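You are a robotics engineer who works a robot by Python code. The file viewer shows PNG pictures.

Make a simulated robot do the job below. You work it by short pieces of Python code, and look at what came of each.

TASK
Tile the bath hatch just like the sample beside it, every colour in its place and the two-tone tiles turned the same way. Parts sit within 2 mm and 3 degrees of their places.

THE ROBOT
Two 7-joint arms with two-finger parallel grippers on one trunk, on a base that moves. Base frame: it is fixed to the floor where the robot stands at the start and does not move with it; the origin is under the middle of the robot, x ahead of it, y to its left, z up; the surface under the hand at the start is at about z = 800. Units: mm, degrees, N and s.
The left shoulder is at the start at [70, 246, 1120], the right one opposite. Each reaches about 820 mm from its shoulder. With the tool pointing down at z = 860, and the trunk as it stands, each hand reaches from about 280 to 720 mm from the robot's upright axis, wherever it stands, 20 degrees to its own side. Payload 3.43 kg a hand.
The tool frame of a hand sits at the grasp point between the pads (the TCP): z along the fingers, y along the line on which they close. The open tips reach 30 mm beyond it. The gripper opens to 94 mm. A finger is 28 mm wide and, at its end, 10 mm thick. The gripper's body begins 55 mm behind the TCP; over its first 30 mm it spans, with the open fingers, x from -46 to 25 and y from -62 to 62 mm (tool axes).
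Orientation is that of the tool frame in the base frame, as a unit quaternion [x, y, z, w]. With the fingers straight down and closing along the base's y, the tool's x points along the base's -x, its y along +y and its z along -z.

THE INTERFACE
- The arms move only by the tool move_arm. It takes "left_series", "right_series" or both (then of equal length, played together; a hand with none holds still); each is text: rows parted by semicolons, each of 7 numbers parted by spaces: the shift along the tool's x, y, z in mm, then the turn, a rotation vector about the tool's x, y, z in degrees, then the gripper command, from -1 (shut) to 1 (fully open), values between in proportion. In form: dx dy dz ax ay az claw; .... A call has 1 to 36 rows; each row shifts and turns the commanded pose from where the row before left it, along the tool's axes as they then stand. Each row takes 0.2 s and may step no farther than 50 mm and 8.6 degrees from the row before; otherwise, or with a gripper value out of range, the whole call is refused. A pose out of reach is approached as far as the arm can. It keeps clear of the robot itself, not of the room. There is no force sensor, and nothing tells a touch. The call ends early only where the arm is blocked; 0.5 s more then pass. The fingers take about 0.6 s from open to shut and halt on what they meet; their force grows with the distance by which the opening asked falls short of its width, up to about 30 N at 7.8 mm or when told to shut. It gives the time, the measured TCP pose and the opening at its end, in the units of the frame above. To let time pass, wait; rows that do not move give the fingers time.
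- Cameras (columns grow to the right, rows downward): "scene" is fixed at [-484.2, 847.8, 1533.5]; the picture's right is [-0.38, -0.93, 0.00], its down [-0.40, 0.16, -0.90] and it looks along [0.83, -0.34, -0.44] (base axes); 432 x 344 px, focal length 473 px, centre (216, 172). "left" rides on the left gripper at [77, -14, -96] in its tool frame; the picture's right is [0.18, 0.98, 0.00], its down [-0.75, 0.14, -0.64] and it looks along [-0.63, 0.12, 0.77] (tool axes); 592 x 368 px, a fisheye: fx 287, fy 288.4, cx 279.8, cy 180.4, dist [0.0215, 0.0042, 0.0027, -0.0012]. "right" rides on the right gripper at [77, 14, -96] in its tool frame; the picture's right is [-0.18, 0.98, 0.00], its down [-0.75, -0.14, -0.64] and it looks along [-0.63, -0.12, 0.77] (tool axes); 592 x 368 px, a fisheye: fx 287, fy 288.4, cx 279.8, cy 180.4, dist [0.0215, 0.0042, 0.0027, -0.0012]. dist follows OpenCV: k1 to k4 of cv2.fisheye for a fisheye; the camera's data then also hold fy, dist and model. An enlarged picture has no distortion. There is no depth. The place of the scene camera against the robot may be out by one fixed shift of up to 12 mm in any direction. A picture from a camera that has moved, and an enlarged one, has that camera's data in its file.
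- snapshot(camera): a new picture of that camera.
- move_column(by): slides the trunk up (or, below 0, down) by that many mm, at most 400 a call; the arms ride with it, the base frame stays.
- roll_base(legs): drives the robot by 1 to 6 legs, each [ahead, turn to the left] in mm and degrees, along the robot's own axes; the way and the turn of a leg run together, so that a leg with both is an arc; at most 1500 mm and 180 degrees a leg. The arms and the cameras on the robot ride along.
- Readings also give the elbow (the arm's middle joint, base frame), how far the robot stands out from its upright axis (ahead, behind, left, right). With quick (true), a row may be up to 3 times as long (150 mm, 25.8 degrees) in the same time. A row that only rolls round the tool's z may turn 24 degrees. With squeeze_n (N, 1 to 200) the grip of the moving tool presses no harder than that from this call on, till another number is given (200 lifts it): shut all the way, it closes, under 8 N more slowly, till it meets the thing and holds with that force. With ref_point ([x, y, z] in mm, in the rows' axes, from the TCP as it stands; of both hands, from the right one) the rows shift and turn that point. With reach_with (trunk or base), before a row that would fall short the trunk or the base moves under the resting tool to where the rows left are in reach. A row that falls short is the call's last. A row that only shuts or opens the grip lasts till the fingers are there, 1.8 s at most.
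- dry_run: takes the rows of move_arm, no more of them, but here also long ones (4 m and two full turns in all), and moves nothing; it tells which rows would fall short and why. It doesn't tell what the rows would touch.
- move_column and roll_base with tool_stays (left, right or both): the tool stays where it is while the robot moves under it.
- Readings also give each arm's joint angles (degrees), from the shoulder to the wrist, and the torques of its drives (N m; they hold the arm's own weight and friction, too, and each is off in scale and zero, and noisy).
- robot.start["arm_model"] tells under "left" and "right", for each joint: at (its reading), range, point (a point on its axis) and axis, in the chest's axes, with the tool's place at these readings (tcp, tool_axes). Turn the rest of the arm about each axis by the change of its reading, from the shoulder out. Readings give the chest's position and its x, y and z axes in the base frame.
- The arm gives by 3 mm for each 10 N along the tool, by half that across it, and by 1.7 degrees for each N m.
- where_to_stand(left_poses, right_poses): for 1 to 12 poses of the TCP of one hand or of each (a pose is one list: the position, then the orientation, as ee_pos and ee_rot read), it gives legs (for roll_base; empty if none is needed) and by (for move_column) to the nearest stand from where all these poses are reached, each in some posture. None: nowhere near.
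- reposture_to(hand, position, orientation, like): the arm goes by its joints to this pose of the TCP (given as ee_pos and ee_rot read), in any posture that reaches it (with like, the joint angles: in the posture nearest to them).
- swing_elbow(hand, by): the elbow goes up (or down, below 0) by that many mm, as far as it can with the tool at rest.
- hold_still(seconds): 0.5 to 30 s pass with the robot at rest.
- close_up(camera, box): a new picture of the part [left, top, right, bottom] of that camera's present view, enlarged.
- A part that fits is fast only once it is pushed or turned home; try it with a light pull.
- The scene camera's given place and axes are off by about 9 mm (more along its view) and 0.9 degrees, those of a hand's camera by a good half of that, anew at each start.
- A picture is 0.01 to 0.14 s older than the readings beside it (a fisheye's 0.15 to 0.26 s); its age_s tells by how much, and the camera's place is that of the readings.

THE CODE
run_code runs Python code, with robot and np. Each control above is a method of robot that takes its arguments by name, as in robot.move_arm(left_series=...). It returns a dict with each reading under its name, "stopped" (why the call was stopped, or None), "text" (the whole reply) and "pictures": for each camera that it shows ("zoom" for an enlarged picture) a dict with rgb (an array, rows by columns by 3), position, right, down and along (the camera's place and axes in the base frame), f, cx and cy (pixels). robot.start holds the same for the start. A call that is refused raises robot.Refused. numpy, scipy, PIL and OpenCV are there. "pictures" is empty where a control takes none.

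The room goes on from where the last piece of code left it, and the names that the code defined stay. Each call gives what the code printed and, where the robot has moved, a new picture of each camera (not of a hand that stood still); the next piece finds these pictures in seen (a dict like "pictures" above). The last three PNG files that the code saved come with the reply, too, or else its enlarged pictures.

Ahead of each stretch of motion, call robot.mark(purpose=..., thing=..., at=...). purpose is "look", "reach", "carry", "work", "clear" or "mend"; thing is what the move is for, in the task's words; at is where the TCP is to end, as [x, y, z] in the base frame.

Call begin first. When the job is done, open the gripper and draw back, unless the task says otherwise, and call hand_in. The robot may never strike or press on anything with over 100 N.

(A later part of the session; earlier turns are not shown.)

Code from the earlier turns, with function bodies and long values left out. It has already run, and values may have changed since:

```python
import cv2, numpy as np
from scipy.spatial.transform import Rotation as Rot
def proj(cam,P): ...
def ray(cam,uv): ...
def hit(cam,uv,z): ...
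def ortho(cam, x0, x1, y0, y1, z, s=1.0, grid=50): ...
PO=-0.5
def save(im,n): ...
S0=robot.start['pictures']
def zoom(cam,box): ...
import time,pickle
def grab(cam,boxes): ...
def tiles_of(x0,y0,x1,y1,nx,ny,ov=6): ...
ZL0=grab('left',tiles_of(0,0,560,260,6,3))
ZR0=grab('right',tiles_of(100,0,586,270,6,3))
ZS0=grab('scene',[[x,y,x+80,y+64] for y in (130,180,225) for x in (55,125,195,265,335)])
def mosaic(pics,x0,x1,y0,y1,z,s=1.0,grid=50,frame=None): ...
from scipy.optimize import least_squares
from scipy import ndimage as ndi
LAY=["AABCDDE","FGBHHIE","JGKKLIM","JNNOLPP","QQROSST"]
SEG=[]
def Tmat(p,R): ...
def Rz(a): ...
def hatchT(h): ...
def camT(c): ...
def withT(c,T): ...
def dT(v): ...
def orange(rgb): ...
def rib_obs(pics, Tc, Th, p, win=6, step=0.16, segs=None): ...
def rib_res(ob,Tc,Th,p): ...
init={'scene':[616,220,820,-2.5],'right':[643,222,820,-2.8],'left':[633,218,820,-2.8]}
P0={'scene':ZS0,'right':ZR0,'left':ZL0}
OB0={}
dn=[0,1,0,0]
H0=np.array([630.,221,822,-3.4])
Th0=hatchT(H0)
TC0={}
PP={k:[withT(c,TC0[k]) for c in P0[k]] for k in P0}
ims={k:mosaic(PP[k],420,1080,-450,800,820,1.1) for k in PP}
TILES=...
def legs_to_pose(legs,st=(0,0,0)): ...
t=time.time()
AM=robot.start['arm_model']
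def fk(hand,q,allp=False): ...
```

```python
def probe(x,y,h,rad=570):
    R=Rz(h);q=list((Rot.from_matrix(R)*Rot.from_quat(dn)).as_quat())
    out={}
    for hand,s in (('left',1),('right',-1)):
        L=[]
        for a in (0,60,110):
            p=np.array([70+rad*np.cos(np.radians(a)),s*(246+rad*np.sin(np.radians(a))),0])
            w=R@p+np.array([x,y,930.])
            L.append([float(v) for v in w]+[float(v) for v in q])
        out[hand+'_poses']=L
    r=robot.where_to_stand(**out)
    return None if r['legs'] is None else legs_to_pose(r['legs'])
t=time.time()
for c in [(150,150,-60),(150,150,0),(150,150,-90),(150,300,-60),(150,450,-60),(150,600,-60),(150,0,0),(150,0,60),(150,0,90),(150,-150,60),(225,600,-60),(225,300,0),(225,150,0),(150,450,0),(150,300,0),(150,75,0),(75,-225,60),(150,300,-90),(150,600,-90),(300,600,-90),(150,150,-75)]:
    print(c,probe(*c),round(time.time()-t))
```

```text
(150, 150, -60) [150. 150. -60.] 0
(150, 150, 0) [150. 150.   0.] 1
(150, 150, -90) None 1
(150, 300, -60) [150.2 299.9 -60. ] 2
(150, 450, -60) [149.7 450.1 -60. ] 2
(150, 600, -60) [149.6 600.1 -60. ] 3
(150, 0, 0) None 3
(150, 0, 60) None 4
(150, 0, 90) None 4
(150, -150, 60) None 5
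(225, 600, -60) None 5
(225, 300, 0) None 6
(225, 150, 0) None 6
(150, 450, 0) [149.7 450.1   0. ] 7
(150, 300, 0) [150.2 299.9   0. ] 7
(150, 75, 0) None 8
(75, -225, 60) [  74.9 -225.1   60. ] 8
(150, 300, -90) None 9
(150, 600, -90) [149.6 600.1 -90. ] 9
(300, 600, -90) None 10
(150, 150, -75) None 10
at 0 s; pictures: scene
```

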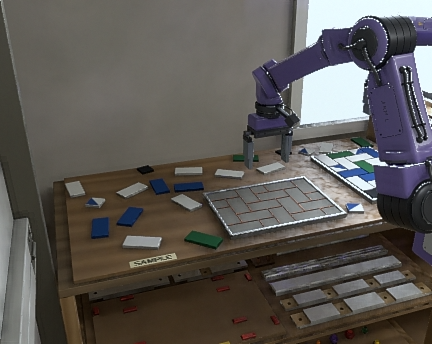

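```python
fa=zoom('right',[135,135,225,225]); fb=zoom('right',[340,100,430,190]); fc=zoom('right',[215,35,277,97])
def toolT(r,hand): return Tmat(r[hand+'_ee_pos'],Rot.from_quat(r[hand+'_ee_rot']).as_matrix())
for hand in ('left','right'):
    X=np.linalg.inv(toolT(robot.start,hand))@camT(S0[hand]);print(hand,X.round(4))
X=np.linalg.inv(toolT(robot.start,'right'))@camT(S0['right'])
for z in (fa,fb):
    c=withT(z,X);print(z['f'],proj(c,np.array([[14,-47,30],[-14,-47,30],[14,47,30],[-14,47,30.]])).round(0))
```

```text
left [[ 1.857e-01 -7.527e-01 -6.316e-01  7.600e+01]
 [ 9.826e-01  1.419e-01  1.198e-01 -1.610e+01]
 [-5.000e-04 -6.429e-01  7.660e-01 -9.700e+01]
 [ 0.000e+00  0.000e+00  0.000e+00  1.000e+00]]
right [[-1.84200e-01 -7.53400e-01 -6.31200e-01  7.71314e+01]
 [ 9.82900e-01 -1.40900e-01 -1.18700e-01  1.57405e+01]
 [ 5.00000e-04 -6.42300e-01  7.66500e-01 -9.73686e+01]
 [ 0.00000e+00  0.00000e+00  0.00000e+00  1.00000e+00]]
1644.0 [[ 342.   10.]
 [ 456.  255.]
 [1430. -177.]
 [1426.  108.]]
1575.6 [[-879.  238.]
 [-770.  472.]
 [ 164.   59.]
 [ 160.  331.]]
at 0 s; pictures: 103_zoom.png, 104_zoom.png, 105_zoom.png
```

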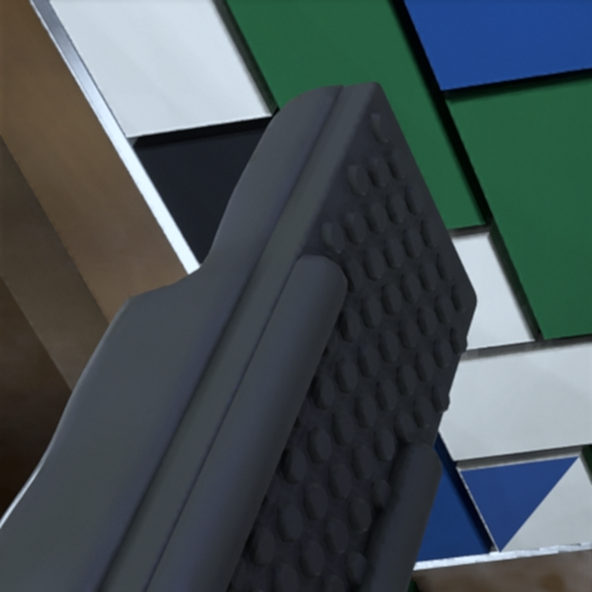

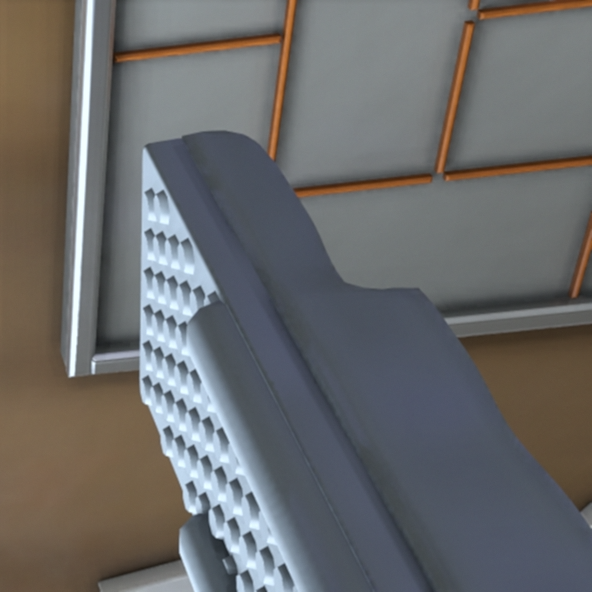

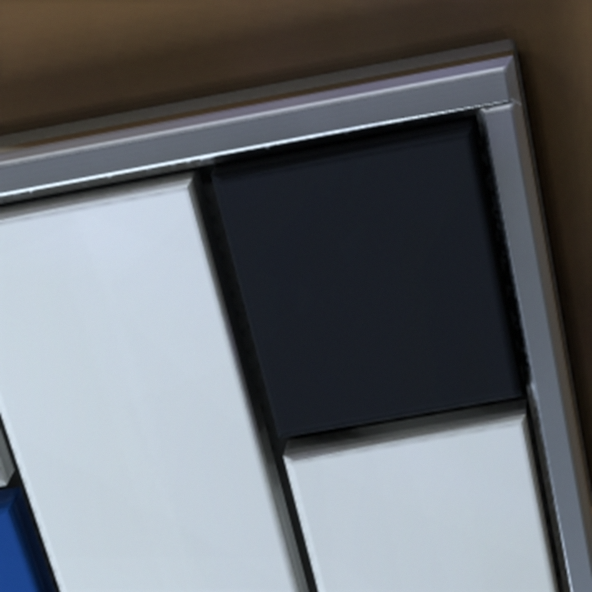

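```python
fl=zoom('left',[125,80,215,170]); fm=zoom('left',[325,112,415,202])
X=np.linalg.inv(toolT(robot.start,'left'))@camT(S0['left'])
for z in (fl,fm):
    c=withT(z,X);print(z['f'],proj(c,np.array([[14,-47,30],[-14,-47,30],[14,47,30],[-14,47,30.]])).round(0))
def crop(z,pts,r=20,k=8):
    out=[]
    for (u,v) in pts:
        im=cv2.resize(z['rgb'][v-r:v+r,u-r:u+r],None,fx=k,fy=k,interpolation=cv2.INTER_CUBIC)
        im=np.clip((im.astype(float)/255)**0.6*255,0,255).astype(np.uint8).copy()
        cv2.drawMarker(im,(r*k,r*k),(255,0,0),cv2.MARKER_CROSS,14,1);out.append(im)
    return np.hstack(out)
save(fl['rgb'],'a.png');save(fm['rgb'],'b.png')
save(np.hstack([crop(fa,[(378,83),(477,299)]),crop(fb,[(144,147),(140,390)])]),'c.png')
```

```text
1516.1 [[ 461.  177.]
 [ 465.  443.]
 [1471.  353.]
 [1364.  581.]]
1656.3 [[-787.  -47.]
 [-783.  243.]
 [ 316.  145.]
 [ 200.  394.]]
at 0 s; pictures: a.png, b.png, c.png
```

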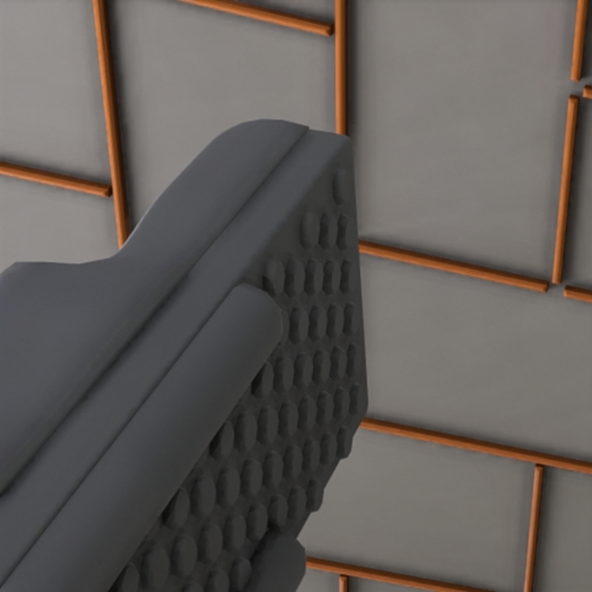

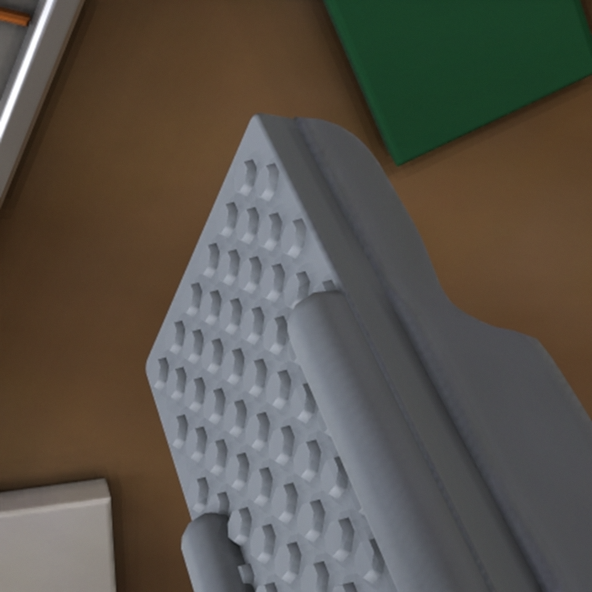

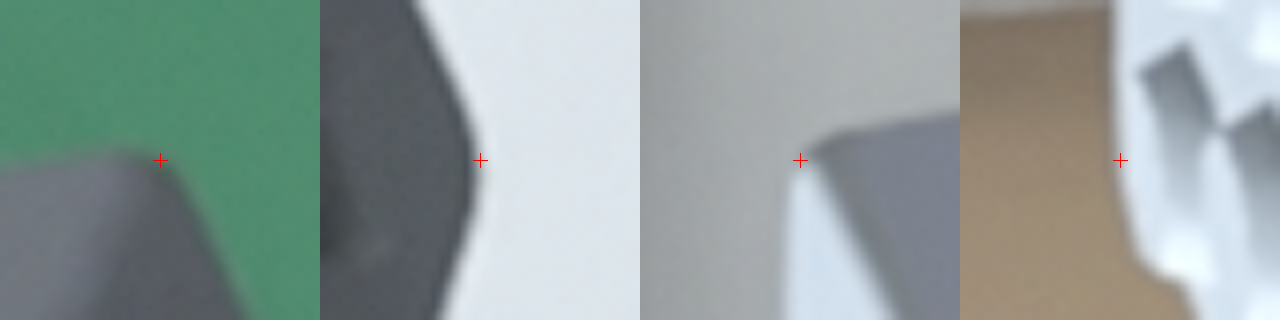

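```python
def nomX(hand):
    s=1 if hand=='left' else -1
    R=np.array([[0.185*s,-0.753,-0.6314],[0.9827,0.1414*s,0.119*s],[0,-0.6428,0.766]]);U,_,Vt=np.linalg.svd(R)
    return Tmat([77,-14.5*s,-96.5],U@Vt)
def dirs(z,pts):
    d=np.array([[(u-z['cx'])/z['f'],(v-z['cy'])/z['f'],1] for u,v in pts]);return d/np.linalg.norm(d,axis=1,keepdims=True)
FT={'left':np.vstack([dirs(fl,[(351,136),(369,410)]),dirs(fm,[(255,112),(145,368)])]),
    'right':np.vstack([dirs(fa,[(378,81),(478,300)]),dirs(fb,[(143,146),(139,392)])])}
def ft_res(hand,X,w,g):
    P=np.array([[w,-g,30],[-w,-g,30],[w,g,30],[-w,g,30.]]);Q=(P-X[:3,3])@X[:3,:3]
    d=FT[hand];return ((Q[:,:2]/Q[:,2:]-d[:,:2]/d[:,2:])*140).ravel()
for g in (47,47.7):
  r=least_squares(lambda v:np.r_[ft_res('left',nomX('left')@dT(v[:6]),v[12],g)/0.15,ft_res('right',nomX('right')@dT(v[6:12]),v[12],g)/0.15,v[:3]/5,v[3:6]/0.4,v[6:9]/5,v[9:12]/0.4],np.r_[np.zeros(12),14])
  print(g,r.x.round(2),r.fun[:16].round(1))
  XC={'left':nomX('left')@dT(r.x[:6]),'right':nomX('right')@dT(r.x[6:12])}
  for h in XC:
    T=toolT(robot.start,h)@XC[h]@np.linalg.inv(TC0[h])@Th0
    print(h,XC[h][:3,3].round(1),'hatch',T[:3,3].round(1),Rot.from_matrix(T[:3,:3]).as_rotvec(degrees=True).round(2))
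```

```text
47 [ 5.65  2.73  6.43 -0.04 -0.05 -0.06  0.84 -4.59 -8.62  0.11  0.02 -0.37
 13.61] [ 0.2 -0.  -0.2  0.2  0.4 -0.  -0.5 -0.2 -0.3 -0.4  0.2  0.6 -0.2  0.7
  0.4 -0.9]
left [ 71.9  -7.8 -93.3] hatch [628.7 228.3 823.7] [ 0.23 -0.31 -3.18]
right [  85.7   17.  -100.2] hatch [629.9 224.5 820.3] [-0.29  0.   -3.34]
47.7 [  5.73   3.09   4.33  -0.04  -0.05  -0.06   0.86  -4.34 -10.94   0.12
   0.02  -0.37  13.81] [ 0.2 -0.  -0.2  0.2  0.4 -0.  -0.5 -0.2 -0.3 -0.4  0.2  0.6 -0.2  0.7
  0.4 -0.9]
left [ 73.   -7.9 -95.2] hatch [627.6 228.2 825.6] [ 0.23 -0.31 -3.18]
right [  87.    17.3 -102.1] hatch [628.6 224.7 822.2] [-0.29  0.   -3.35]
at 0 s; pictures: none, as the robot has not moved
```

```python
s1=zoom('scene',[280,70,432,190]); s2=zoom('scene',[0,130,180,344])
save(np.hstack([cv2.resize(s1['rgb'],None,fx=1.6,fy=1.6),cv2.resize(s2['rgb'],None,fx=1.6,fy=1.6)]),'a.png')
g=lambda im:np.clip((im/255.)**0.6*255,0,255).astype(np.uint8)
save(g(cv2.resize(S0['right']['rgb'],None,fx=2.2,fy=2.2,interpolation=cv2.INTER_CUBIC)),'b.png')
save(g(cv2.resize(S0['left']['rgb'],None,fx=2.2,fy=2.2,interpolation=cv2.INTER_CUBIC)),'c.png')
```

```text
at 0 s; pictures: a.png, b.png, c.png
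```

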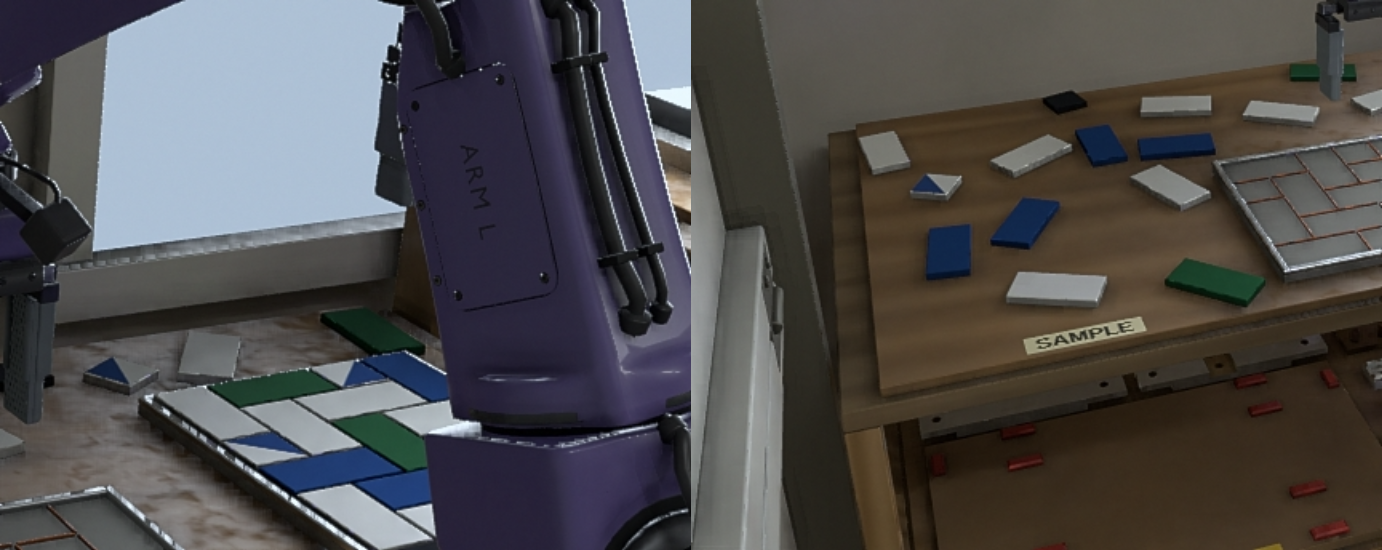

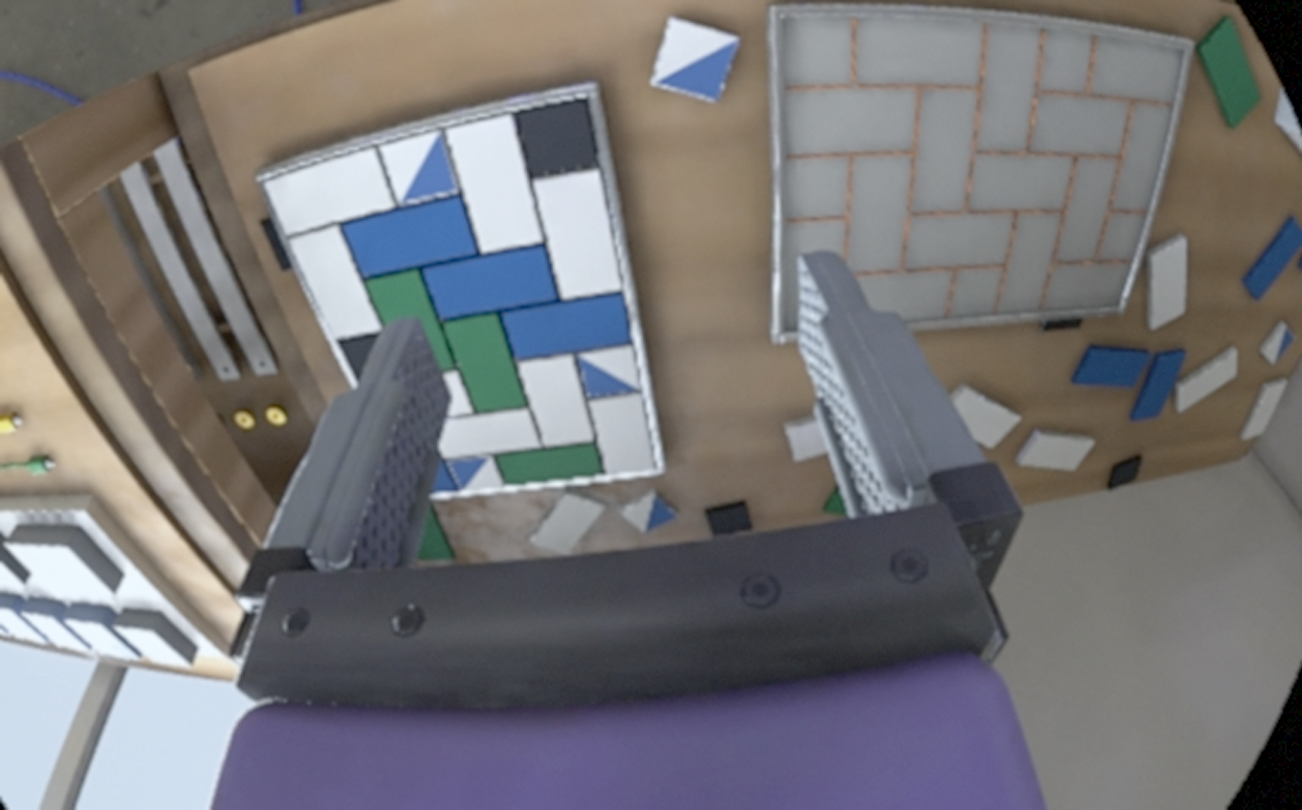

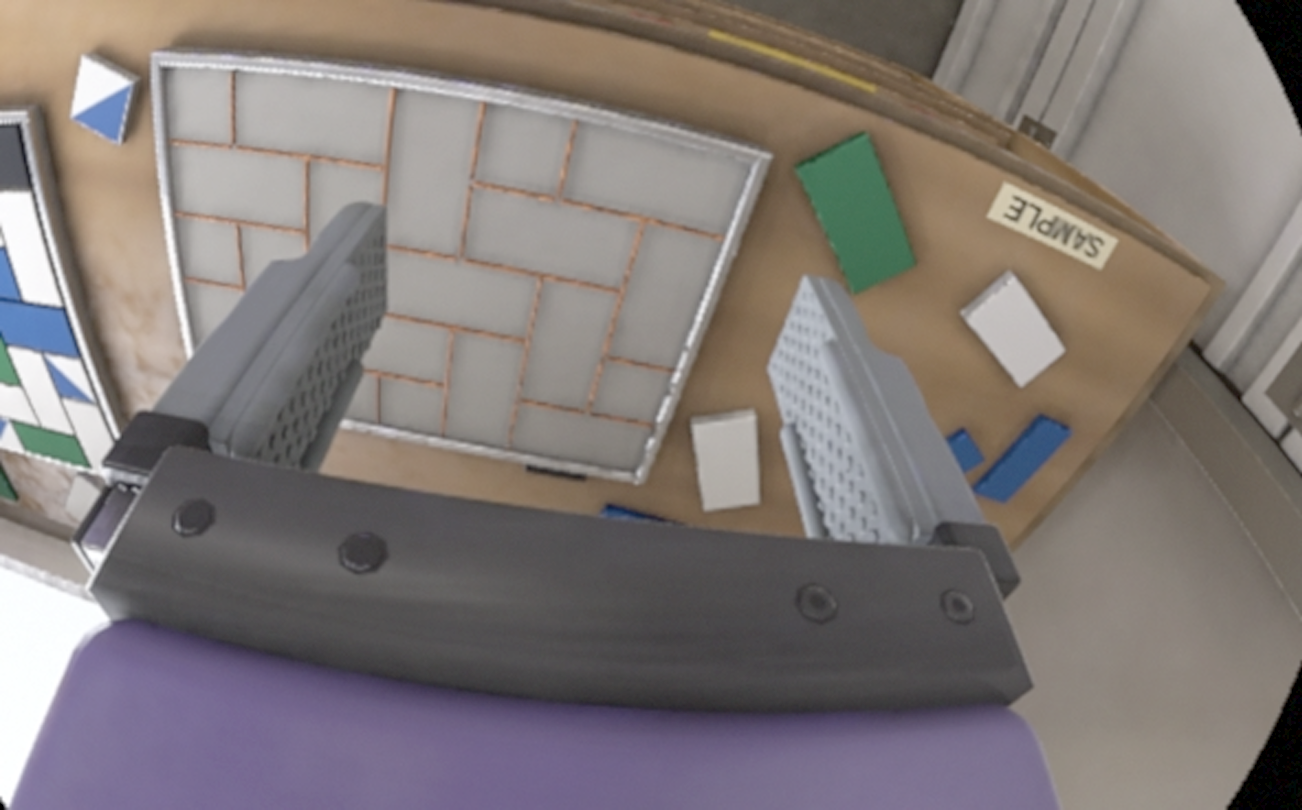

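```python
np.set_printoptions(suppress=True,linewidth=170)
H0=np.array([629.,226,823,-3.27]);Th1=hatchT(H0)
TC1={k:Th1@np.linalg.inv(Th0)@TC0[k] for k in TC0}
for k,v in TILES.items():
    p=(Th1@np.linalg.inv(Th0)@np.array([v[0],v[1],820,1]))
    TILES[k]=(round(p[0],1),round(p[1],1),v[2])
cs=withT(s2,TC1['scene']);cs1=withT(s1,TC1['scene']);cr=withT(S0['right'],TC1['right']);cl=withT(S0['left'],TC1['left'])
def line2(c,uv):
    d=ray(c,np.array(uv,float));return c['position'][:2],d[:2]/np.linalg.norm(d[:2])
def cross(a,b):
    t=np.linalg.solve(np.stack([a[1],-b[1]],1),b[0]-a[0]);return a[0]+a[1]*t[0]
for us in ([(760-691)/1.6,5/1.6],[(815-691)/1.6,200/1.6]):
    for ur in ([1258/2.2,457/2.2],[1295/2.2,505/2.2]):
        print('corner',cross(line2(cs,us),line2(cr,ur)))
print('board corners scene',hit(cs,np.array([[856-691,124],[882-691,392]])/1.6,811).round())
print('table corners scene',hit(cs,np.array([[828-691,134],[843-691,415],[1382-691,303]])/1.6,800).round())
print('table corners left',hit(cl,np.array([[1225,287],[580,0],[900,105]])/2.2,800).round(),hit(cl,np.array([[1207,281]])/2.2,811).round())
print('floor/door left',hit(cl,np.array([[935,75],[962,0]])/2.2,0).round())
print('board right',hit(cr,np.array([[190,70],[380,0],[1030,503]])/2.2,811).round(),hit(cr,np.array([[160,75],[320,5]])/2.2,800).round())
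for z in (800,850,900,950):
    print(z,'bench',hit(cr,np.array([[0,255],[120,450],[240,600],[20,140],[230,675]])/2.2,z).round().tolist(), hit(cs1,np.array([[395,290],[435,332],[648,92],[691,90]])/1.6,z).round().tolist())
```

```text
corner [1126.28456937  891.88933354]
corner [1125.22205919  891.85936654]
corner [1109.28436334  868.85176681]
corner [1108.25898391  868.83729883]
board corners scene [[1088.  799.  811.]
 [ 485.  833.  811.]]
table corners scene [[1094.  837.  800.]
 [ 479.  870.  800.]
 [ 451.  327.  800.]]
table corners left [[490. 866. 800.]
 [449. 298. 800.]
 [463. 489. 800.]] [[490. 820. 811.]]
floor/door left [[479. 933.   0.]
 [323. 935.   0.]]
board right [[ 426. -360.  811.]
 [ 432. -197.  811.]
 [1061.  377.  811.]] [[ 419. -398.  800.]
 [ 420. -244.  800.]]
800 bench [[493.0, -713.0, 800.0], [776.0, -732.0, 800.0], [1101.0, -755.0, 800.0], [403.0, -589.0, 800.0], [1376.0, -1000.0, 800.0]] [[1064.0, -469.0, 800.0], [961.0, -434.0, 800.0], [1511.0, -1196.0, 800.0], [1497.0, -1251.0, 800.0]]
850 bench [[487.0, -638.0, 850.0], [738.0, -655.0, 850.0], [1027.0, -675.0, 850.0], [407.0, -528.0, 850.0], [1271.0, -893.0, 850.0]] [[958.0, -379.0, 850.0], [862.0, -347.0, 850.0], [1374.0, -1056.0, 850.0], [1361.0, -1108.0, 850.0]]
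900 bench [[481.0, -562.0, 900.0], [700.0, -577.0, 900.0], [952.0, -595.0, 900.0], [411.0, -466.0, 900.0], [1166.0, -785.0, 900.0]] [[852.0, -290.0, 900.0], [763.0, -259.0, 900.0], [1238.0, -917.0, 900.0], [1226.0, -965.0, 900.0]]
950 bench [[475.0, -487.0, 950.0], [662.0, -500.0, 950.0], [878.0, -515.0, 950.0], [415.0, -405.0, 950.0], [1061.0, -678.0, 950.0]] [[746.0, -200.0, 950.0], [664.0, -172.0, 950.0], [1102.0, -778.0, 950.0], [1090.0, -822.0, 950.0]]
at 0 s; pictures: none, as the robot has not moved
```

```python
LOG=[]
robot.mark(purpose='reach',thing='green tile',at=[535,484,876])
r=robot.roll_base(legs=[[137,0]]);LOG.append(r);last=r
print(r['text'])
```

```text
clock: 1.5
left_ee_pos: [625.5, 323.3, 1063.7]
left_ee_rot: [-0.001, 1.0, 0.0, 0.001]
left_opening: 93.8
left_joint angles: [161.8, 2.8, -9.7, 99.9, 20.6, -72.6, 9.9]
left_joint torques: [7.96, -1.15, 1.08, -6.04, -0.1, -0.01, 0.15]
left_elbow: [322.3, 265.0, 1385.5]
right_ee_pos: [658.8, -54.6, 1146.3]
right_ee_rot: [-0.001, 1.0, 0.0, 0.001]
right_opening: 94.1
right_joint angles: [138.1, 11.8, 55.3, 73.1, 106.5, 106.9, -168.6]
right_joint torques: [14.3, 3.07, 6.54, -4.79, -0.42, -0.06, 0.04]
right_elbow: [414.0, -283.0, 1324.4]
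trunk travel left (down, up): [-700.0, 140.0]
robot x, y, heading: [136.6, -4.0, 0.2]
stands out: [574.0, 272.0, 383.0, 360.0]
chest position: [135.5, 0.6, 1120.1]
chest axes: [[1.0, 0.0022, 0.0023], [-0.0022, 1.0, -0.0001], [-0.0023, 0.0001, 1.0]]
at 1 s; pictures: scene, right, left
```

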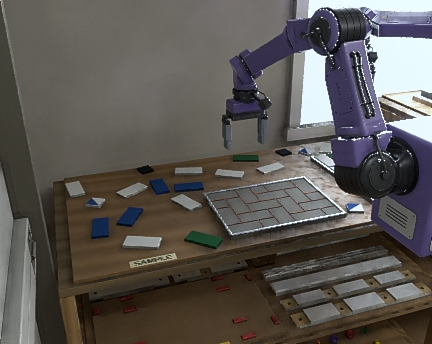

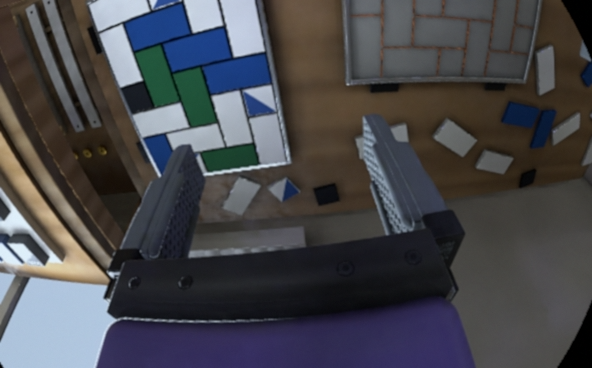

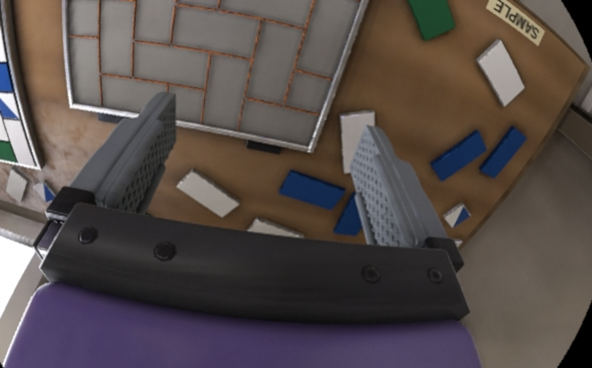

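```python
ZR1=grab('right',tiles_of(80,0,560,260,5,3))
ZL1=grab('left',tiles_of(50,0,540,240,5,2))
SR1=seen['right'];SL1=seen['left']
zs=zoom('scene',[262,108,334,166])
def locate(pics,Tc,Th,p=50.,wins=(8,5),prior=(30,3),segs=None):
    T0=Tc.copy()
    for win in wins:
        ob=rib_obs(pics,Tc,Th,p,win,segs=segs)
        r=least_squares(lambda v:np.r_[rib_res(ob,T0@dT(v),Th,p),v[:3]/prior[0],v[3:]/prior[1]],np.zeros(6),loss='soft_l1',f_scale=0.2)
        Tc=T0@dT(r.x)
    return Tc,ob,rib_res(ob,Tc,Th,p)
TC2={};OB1={}
for h,Z in (('left',ZL1),('right',ZR1)):
    Tc,ob,res=locate(Z,toolT(last,h)@XC[h],Th1);TC2[h]=Tc;OB1[h]=ob
    T=toolT(last,h)@XC[h]@np.linalg.inv(Tc)@Th1
    print(h,len(ob),res.std().round(3),'hatch',T[:3,3].round(1),Rot.from_matrix(T[:3,:3]).as_rotvec(degrees=True).round(2))
    print((np.linalg.inv(toolT(last,h))@camT(Z[0]))[:3,3].round(1))
save(mosaic([withT(c,TC2['right']) for c in ZR1+[SR1]],480,1100,-420,200,830,1.5),'a.png')
save(np.hstack([zoom('right',[240,195,330,265])['rgb'][:592],cv2.resize(zs['rgb'],(743,592))]),'b.png')
```

```text
left 204 0.038 hatch [624.  228.2 827. ] [ 0.17 -0.72 -3.23]
[ 77.1 -15.4 -96.4]
right 331 0.121 hatch [625.1 224.7 823.4] [-0.37 -0.2  -3.24]
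[ 74.4  14.2 -96.7]
at 1 s; pictures: a.png, b.png
```

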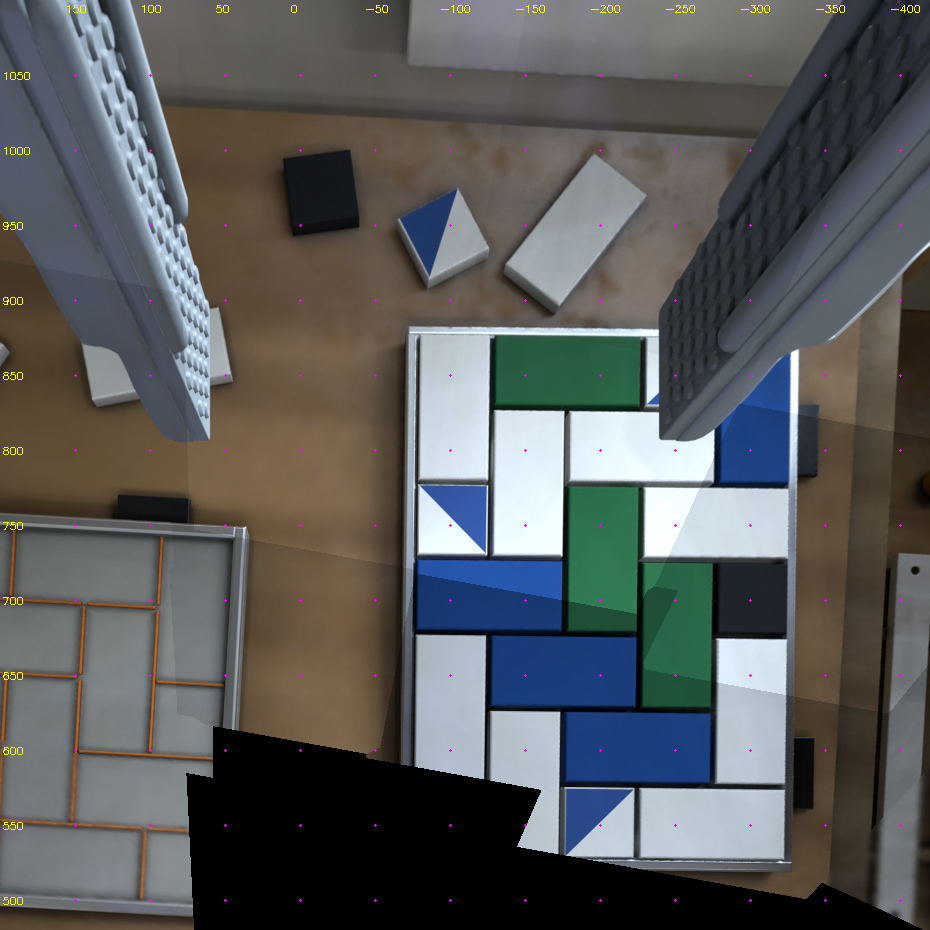

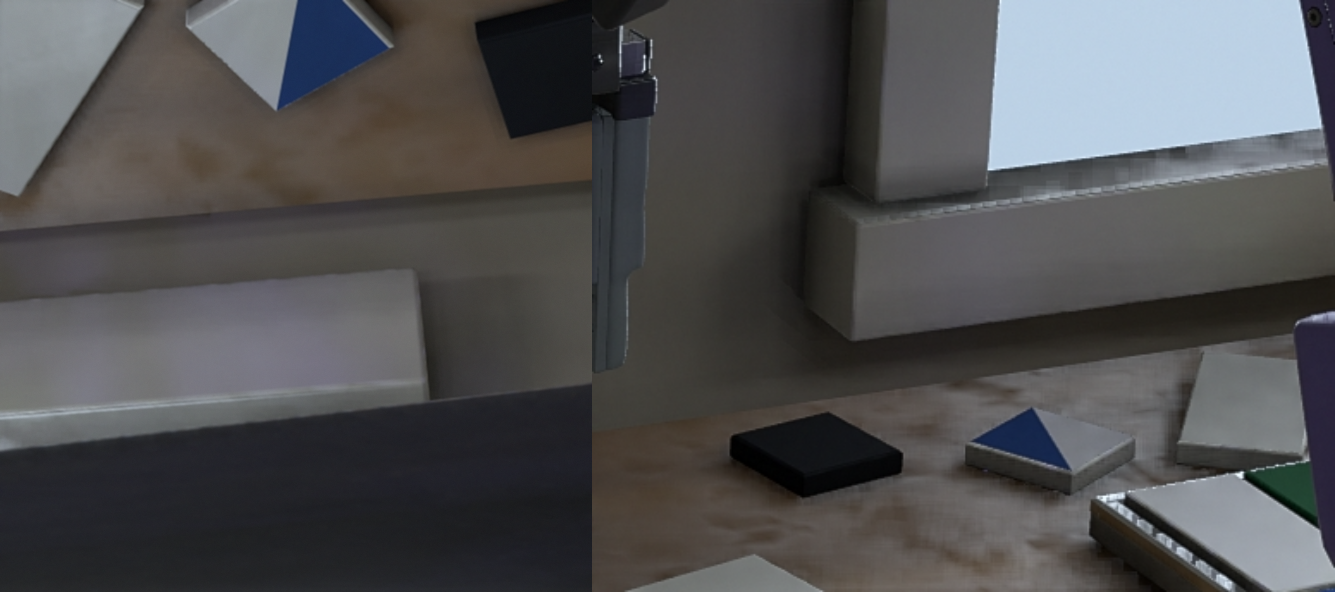

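```python
zr=zoom('right',[240,195,330,265])
def tri(*cu):
    A=np.zeros((3,3));b=np.zeros(3)
    for c,uv in cu:
        d=ray(c,np.array(uv,float));M=np.eye(3)-np.outer(d,d);A+=M;b+=M@c['position']
    X=np.linalg.solve(A,b)
    return X.round(1),[round(float(np.linalg.norm(np.cross(X-c['position'],ray(c,np.array(uv,float))))),1) for c,uv in cu]
a=withT(zr,TC2['right']);b=withT(zs,TC1['scene']);k=432/743
print('sill bottom',tri((a,(416,268)),(b,((853-592)*k,341*k))))
print('sill top',tri((a,(428,381)),(b,((857-592)*k,221*k))))
print('TT2 far corner',tri((a,(277,111)),(b,((1033-592)*k,407*k))))
P=tri((a,(428,381)),(b,((857-592)*k,221*k)))[0]
print('sill rear top',hit(b,np.array([(809-592)*k,189*k]),P[2]).round(1),'frame',hit(b,np.array([(879-592)*k,201*k]),P[2]).round(1))
for c in [(137+0,150,0),(137,-75,0),(137,-150,0),(137,-150,60),(137,-75,60),(137,0,60),(137,450,-90),(137,300,-90),(137,150,-90),(137,0,-60),(137,0,-90),(137,0,90),(212,600,-60)]:
    R=Rz(c[2]);q=list((Rot.from_matrix(R)*Rot.from_quat(dn)).as_quat());out={}
    for hand,s in (('left',1),('right',-1)):
        out[hand+'_poses']=[[float(v) for v in R@np.array([70+570*np.cos(np.radians(a_)),s*(246+570*np.sin(np.radians(a_))),0])+np.array([c[0],c[1],930.])]+[float(v) for v in q] for a_ in (0,60,110)]
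    r=robot.where_to_stand(**out);print(c,None if r['legs'] is None else legs_to_pose(r['legs'],(135.5,0,0)))
```

```text
sill bottom (array([1062.4,  -71.8,  824.3]), [0.7, 0.7])
sill top (array([1061.3,  -70.6,  874.6]), [0.3, 0.3])
TT2 far corner (array([ 983.5, -106.9,  820.1]), [0.4, 0.4])
sill rear top [1101.8  -71.4  874.6] frame [1078.7  -90.1  874.6]
(137, 150, 0) [135.5 150.    0. ]
(137, -75, 0) [135.5 -75.    0. ]
(137, -150, 0) None
(137, -150, 60) None
(137, -75, 60) [135.5 -75.   60. ]
(137, 0, 60) [135.5   0.   60. ]
(137, 450, -90) [135.5 450.  -90. ]
(137, 300, -90) [135.5 300.  -90. ]
(137, 150, -90) None
(137, 0, -60) [135.5   0.  -60. ]
(137, 0, -90) None
(137, 0, 90) None
(212, 600, -60) None
at 1 s; pictures: scene, 139_zoom.png
```

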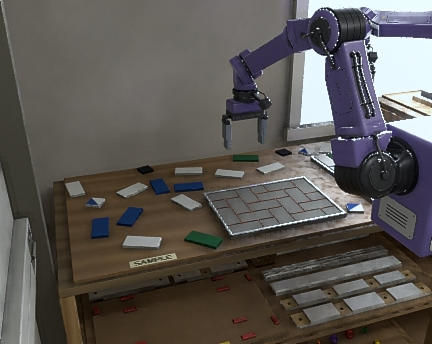

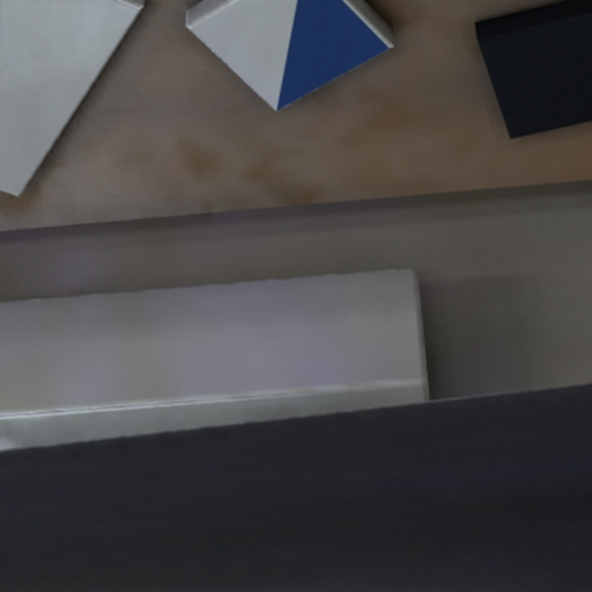

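```python
DOWN=np.diag([-1.,1,-1])
def Ry(a): return Rot.from_euler('y',a,degrees=True).as_matrix()
def poseT(p,psi,tilt=0): return Tmat(p,Rz(psi)@DOWN@Ry(-tilt))
def wrap(a,m=360): return (a+m/2)%m-m/2
def yaw_tilt(T):
    y=T[:3,1];psi=np.degrees(np.arctan2(y[1],y[0]))-90
    f=Rz(psi)[:,0];return wrap(psi),np.degrees(np.arctan2(T[:3,2]@f,-T[2,2]))
def claw(w): return float(np.clip(w/47.-1,-1,1))
def rows_of(Ts,gs):
    out=[]
    for a,b,g in zip(Ts[:-1],Ts[1:],gs):
        D=np.linalg.inv(a)@b
        out.append([*D[:3,3],*Rot.from_matrix(D[:3,:3]).as_rotvec(degrees=True),claw(g)])
    return out
def txt(rows): return '; '.join(' '.join('%.4f'%v for v in r) for r in rows)
def curve(T0,T1,up0=0,up1=0,dpsi=None,vmax=44,wmax=8.3,via=None,r0=0.08,r1=0.92):
    """smooth arc from T0 to T1; rises up0 at the start and comes down up1 at the end"""
    p0,p1=T0[:3,3],T1[:3,3];Z=np.array([0,0,1.])
    s=np.linspace(0,1,801)[:,None]
    c0=p0+up0*Z if up0 else p0+(p1+up1*Z-p0)/3; c1=p1+up1*Z if up1 else p1+(c0-p1)/3
    P=(1-s)**3*p0+3*s*(1-s)**2*c0+3*s*s*(1-s)*c1+s**3*p1
    if via is not None: P=P+(16*s*s*(1-s)**2)*np.array(via)
    if dpsi is None: dpsi=wrap(yaw_tilt(T1)[0]-yaw_tilt(T0)[0])
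    rv=Rot.from_matrix((Rz(dpsi)@T0[:3,:3]).T@T1[:3,:3]).as_rotvec()
    u=np.clip((s[:,0]-r0)/(r1-r0),0,1);u=0.5*u+0.5*u*u*(3-2*u)
    ang=np.hypot(dpsi,np.degrees(np.linalg.norm(rv)))
    cost=np.maximum(np.linalg.norm(np.diff(P,axis=0),axis=1)/vmax,np.diff(u)*ang/wmax)
    L=np.r_[0,np.cumsum(np.linalg.norm(np.diff(P,axis=0),axis=1))]
    lim=np.minimum(np.sqrt(12**2+2*14*L),np.sqrt(8**2+2*12*(L[-1]-L)))[1:]
    cost=np.maximum(cost,np.diff(L)/lim);C=np.r_[0,np.cumsum(cost)];n=max(1,int(np.ceil(C[-1])))
    Ts=[]
    for k in range(n+1):
        x=np.interp(C[-1]*k/n,C,np.arange(801));p=np.array([np.interp(x,np.arange(801),P[:,i]) for i in range(3)]);w=np.interp(x,np.arange(801),u)
        Ts.append(Tmat(p,Rz(dpsi*w)@T0[:3,:3]@Rot.from_rotvec(rv*w).as_matrix()))
    Ts[0]=T0;Ts[-1]=T1
    return Ts
CMD={h:toolT(last,h) for h in ('left','right')};GR={'left':94,'right':94}
def show(T):
    ps,ti=yaw_tilt(T);return '%s yaw %.2f tilt %.2f side %.2f'%(T[:3,3].round(2),ps,ti,np.degrees(np.arcsin(T[2,1])))
def run(hand,Ts,gs,dry=False,**kw):
    global last
    if np.isscalar(gs): gs=[gs]*(len(Ts)-1)
    t=txt(rows_of(Ts,gs))
    if dry: return robot.dry_run(**{hand+'_series':t})['text']
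    r=robot.move_arm(**{hand+'_series':t},**kw);last=r;CMD[hand]=Ts[-1].copy();GR[hand]=gs[-1]
    LOG.append({k:v for k,v in r.items() if k!='pictures'})
    print('t',r['clock'],'rows',len(gs),'stopped',r['stopped'],'| cmd',show(Ts[-1]),'| read',show(toolT(r,hand)),'open',r[hand+'_opening'])
    print('   q',r[hand+'_joint angles'],'chest',r['chest position'],'elbow',r[hand+'_elbow'])
    if r['stopped'] or not r['text'].startswith('clock'): print(r['text'][:400])
    return r
CMD['left']=poseT([625.5,322.5,1063.5],0)
Ts=curve(CMD['left'],poseT([534,484,878],45),0,60)
for T in Ts: print(show(T))
print(run('left',Ts,66,dry=True))
```

```text
[ 625.5  322.5 1063.5] yaw 0.00 tilt 0.00 side 0.00
[ 618.24  335.31 1053.52] yaw 0.00 tilt 0.00 side 0.00
[ 605.95  357.01 1036.3 ] yaw 3.81 tilt 0.00 side 0.00
[ 589.76  385.58 1012.5 ] yaw 10.93 tilt 0.00 side 0.00
[574.81 411.98 988.71] yaw 18.78 tilt 0.00 side 0.00
[561.41 435.62 964.95] yaw 26.64 tilt 0.00 side 0.00
[549.18 457.21 939.41] yaw 34.49 tilt 0.00 side 0.00
[539.36 474.54 912.19] yaw 41.47 tilt 0.00 side 0.00
[534.83 482.54 890.63] yaw 45.00 tilt 0.00 side 0.00
[534. 484. 878.] yaw 45.00 tilt 0.00 side 0.00
every row is in reach
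at 1 s; pictures: scene
```

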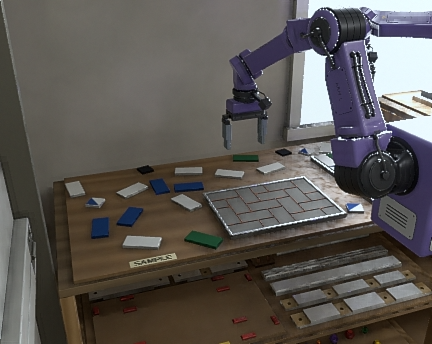

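```python
robot.mark(purpose='reach',thing='green tile',at=[534,484,847])
r=run('left',Ts,66)
```

```text
t 3.7 rows 9 stopped None | cmd [534. 484. 878.] yaw 45.00 tilt 0.00 side 0.00 | read [536.2 485.8 877.4] yaw 45.18 tilt -0.19 side -0.17 open 66.2
   q [145.8, 17.5, -31.5, 109.4, 18.5, -38.8, 12.6] chest [137.7, 0.2, 1119.9] elbow [379.8, 348.5, 1328.7]
at 4 s; pictures: scene, left
```

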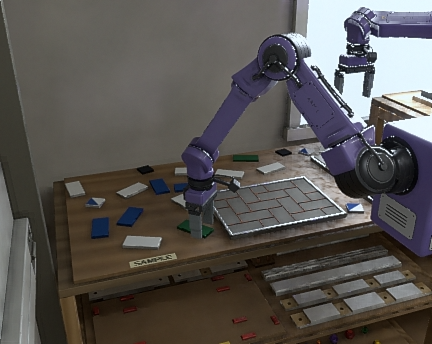

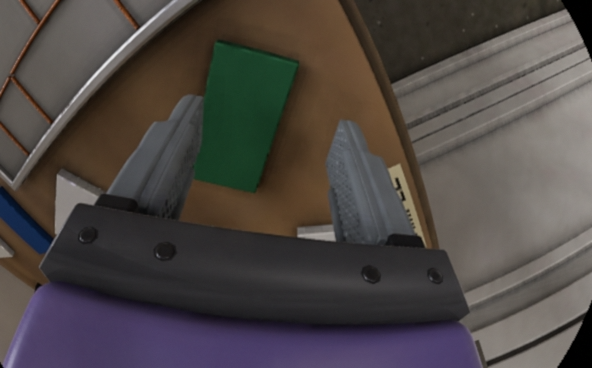

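```python
from scipy.spatial import ConvexHull
def boxverts(L,W,t,c):
    V=[]
    for sx in (1,-1):
        for sy in (1,-1):
            for (z0,z1) in ((0,-c),(-t,-t+c)):
                V+=[[sx*(L/2-c),sy*(W/2-c),z0],[sx*L/2,sy*(W/2-c),z1],[sx*(L/2-c),sy*W/2,z1]]
    return np.array(V)
def fish(hand,Tc): return withT(S0[hand],Tc)
def zoom_on(hand,Tc,P,pad=10):
    uv=proj(fish(hand,Tc),P);lo=uv.min(0)-pad;hi=uv.max(0)+pad
    return zoom(hand,[max(0,lo[0]),max(0,lo[1]),min(592,hi[0]),min(368,hi[1])])
def apply(T,P): return np.asarray(P)@T[:3,:3].T+T[:3,3]
def hand_mask(X,opening):
    """convex blobs (camera-normalised coordinates) that the fingers and the body hide"""
    g=opening/2;B=[];Xi=np.linalg.inv(X)
    for s in (1,-1):
        for (y1,z0,z1,w) in ((10.5,30.6,-8,14.8),(19,3,-55,17)):
            P=np.array([[x,s*y,z] for x in (-w,w) for y in (g-1.0,g+y1) for z in (z0,z1)])
            Q=apply(Xi,P);B.append(cv2.convexHull((Q[:,:2]/Q[:,2:]).astype(np.float32)))
    return B
def hidden(B,n,hand):
    m=np.array([any(cv2.pointPolygonTest(b,(float(p[0]),float(p[1])),True)>-0.004 for b in B) for p in n])
    d=np.c_[n,np.ones(len(n))];uv=proj(withT(S0[hand],np.eye(4)),d)
    lim=np.interp(uv[:,0],[40,80,200,300,450,592],[190,200,221,231,243,250]) if hand=='left' else np.interp(uv[:,0],[0,125,200,300,440,592],[260,257,253,245,225,200])
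    return m|(uv[:,1]>lim-3)
def feat(rgb):
    a=cv2.GaussianBlur(rgb.astype(np.float32),(0,0),0.8);s=a.sum(-1)+25
    return np.stack([(a[...,0]-a[...,2])/s*3,(a[...,1]-(a[...,0]+a[...,2])/2)/s*3,np.log(s)*0.35],-1)
def sil_obs(pics,Tct,dims,B,hand,win,step=2.0):
    """Tct: tile in camera frame"""
    V=boxverts(*dims);Q=apply(Tct,V);n=Q[:,:2]/Q[:,2:];hv=ConvexHull(n).vertices;out=[]
    for i,j in zip(hv,np.roll(hv,-1)):
        ln=np.linalg.norm(V[i]-V[j])
        if ln<20: continue
        e=n[j]-n[i];nr=np.array([e[1],-e[0]])/np.linalg.norm(e)
        S=np.arange(4,ln-3.9,step)/ln;Pq=Q[i]+(Q[j]-Q[i])*S[:,None];pn=Pq[:,:2]/Pq[:,2:]
        ok=np.ones(len(S),bool)
        if B is not None: ok=~hidden(B,pn,hand)&~hidden(B,pn+nr*0.008,hand)&~hidden(B,pn-nr*0.008,hand)
        for p,zz in zip(pn[ok],Pq[ok,2]):
            for c in pics:
                if '_F' not in c: c['_F']=feat(c['rgb'])
                w=win/zz*c['f'];ts=np.arange(-w-2,w+2.01,0.25);uv=p*c['f']+[c['cx'],c['cy']]+ts[:,None]*nr+PO
                h_,w_=c['rgb'].shape[:2]
                if uv.min()<2 or uv[:,0].max()>w_-3 or uv[:,1].max()>h_-3: continue
                F=np.stack([ndi.map_coordinates(c['_F'][...,k],[uv[:,1],uv[:,0]],order=1) for k in range(3)],1)
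                G=np.linalg.norm(F[8:]-F[:-8],axis=1);tt=ts[4:-4];k=np.argmax(G)
                if G[k]<0.05 or k==0 or k==len(G)-1: break
                a=max(0,k-6);b=min(len(G),k+7);ww=np.maximum(G[a:b]-0.7*G[k],0);t0=(tt[a:b]*ww).sum()/ww.sum()
                out.append([*(p+nr*t0/c['f']),i,j,zz]);break
    return np.array(out)
def sil_res(ob,Tct,dims):
    Q=apply(Tct,boxverts(*dims));n=Q[:,:2]/Q[:,2:];a=n[ob[:,2].astype(int)];b=n[ob[:,3].astype(int)]
    e=b-a;nr=np.stack([e[:,1],-e[:,0]],1)/np.linalg.norm(e,axis=1,keepdims=True)
    return ((ob[:,:2]-a)*nr).sum(1)*ob[:,4]
def draw_fit(c,Tct,dims,ob):
    im=np.clip((c['rgb']/255.)**0.7*255,0,255).astype(np.uint8).copy();Q=apply(Tct,boxverts(*dims));n=Q[:,:2]/Q[:,2:];uv=n*c['f']+[c['cx'],c['cy']]+PO
    cv2.polylines(im,[np.round(uv[ConvexHull(n).vertices]*16).astype(np.int32)],True,(255,0,0),1,cv2.LINE_AA,4)
    for p in ob[:,:2]*c['f']+[c['cx'],c['cy']]+PO: cv2.circle(im,(int(round(p[0])),int(round(p[1]))),1,(0,255,255),-1)
    return im
Tc=toolT(last,'left')@XC['left']
Tt=Tmat([534,484,821],Rz(45))
zt=zoom('left',[180,25,320,205]);zq=zoom('left',[0,20,110,130]);zw=zoom('left',[0,100,90,200])
save(zt['rgb'],'a.png');save(zq['rgb'],'b.png');save(zw['rgb'],'c.png')
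print(zt['f'],zq['f'],(np.linalg.inv(toolT(last,'left'))@camT(zt))[:3,3])
print(hit(withT(seen['left'],Tc),np.array([[216,43],[298,64],[256,192]]),821))
```

```text
836.0 605.9 [ 77.08747896 -13.6891746  -95.70003702]
[[537.11064091 437.03612273 821.        ]
 [508.36500513 471.83601336 821.        ]
 [581.9849753  532.67050882 821.        ]]
at 4 s; pictures: a.png, b.png, c.png
```

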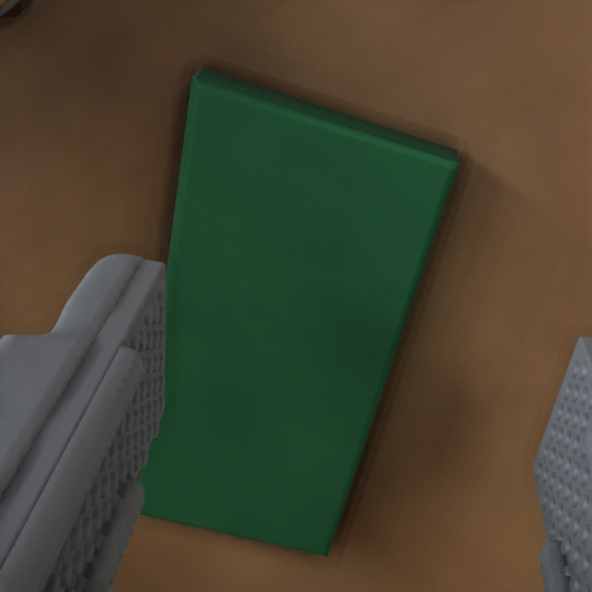

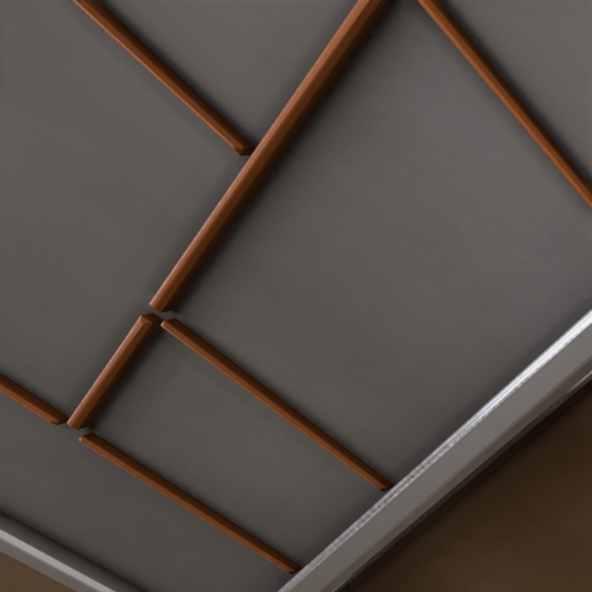

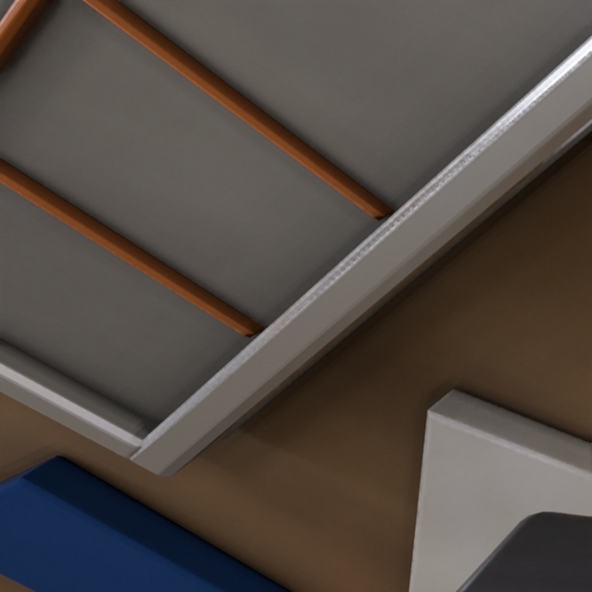

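```python
print(seen['left']['age_s'],zt['age_s'],zt['position'],Tc[:3,3])
sn=robot.snapshot(camera='left');print(sn['text'],sn['pictures']['left']['age_s'])
zu=zoom('left',[60,0,200,100])
save(mosaic([withT(c,Tc) for c in (zt,zq,zw,zu,sn['pictures']['left'])],450,850,250,700,822,2),'a.png')
zs2=zoom('scene',[160,195,250,267]);save(mosaic([withT(zs2,TC1['scene'])],450,700,330,620,821,2.5),'b.png')
```

```text
0.241 0.241 [491.6 421.9 973.4] [490.38823687 428.86853886 972.83441047]
taken 0.241
at 4 s; pictures: a.png, b.png
```

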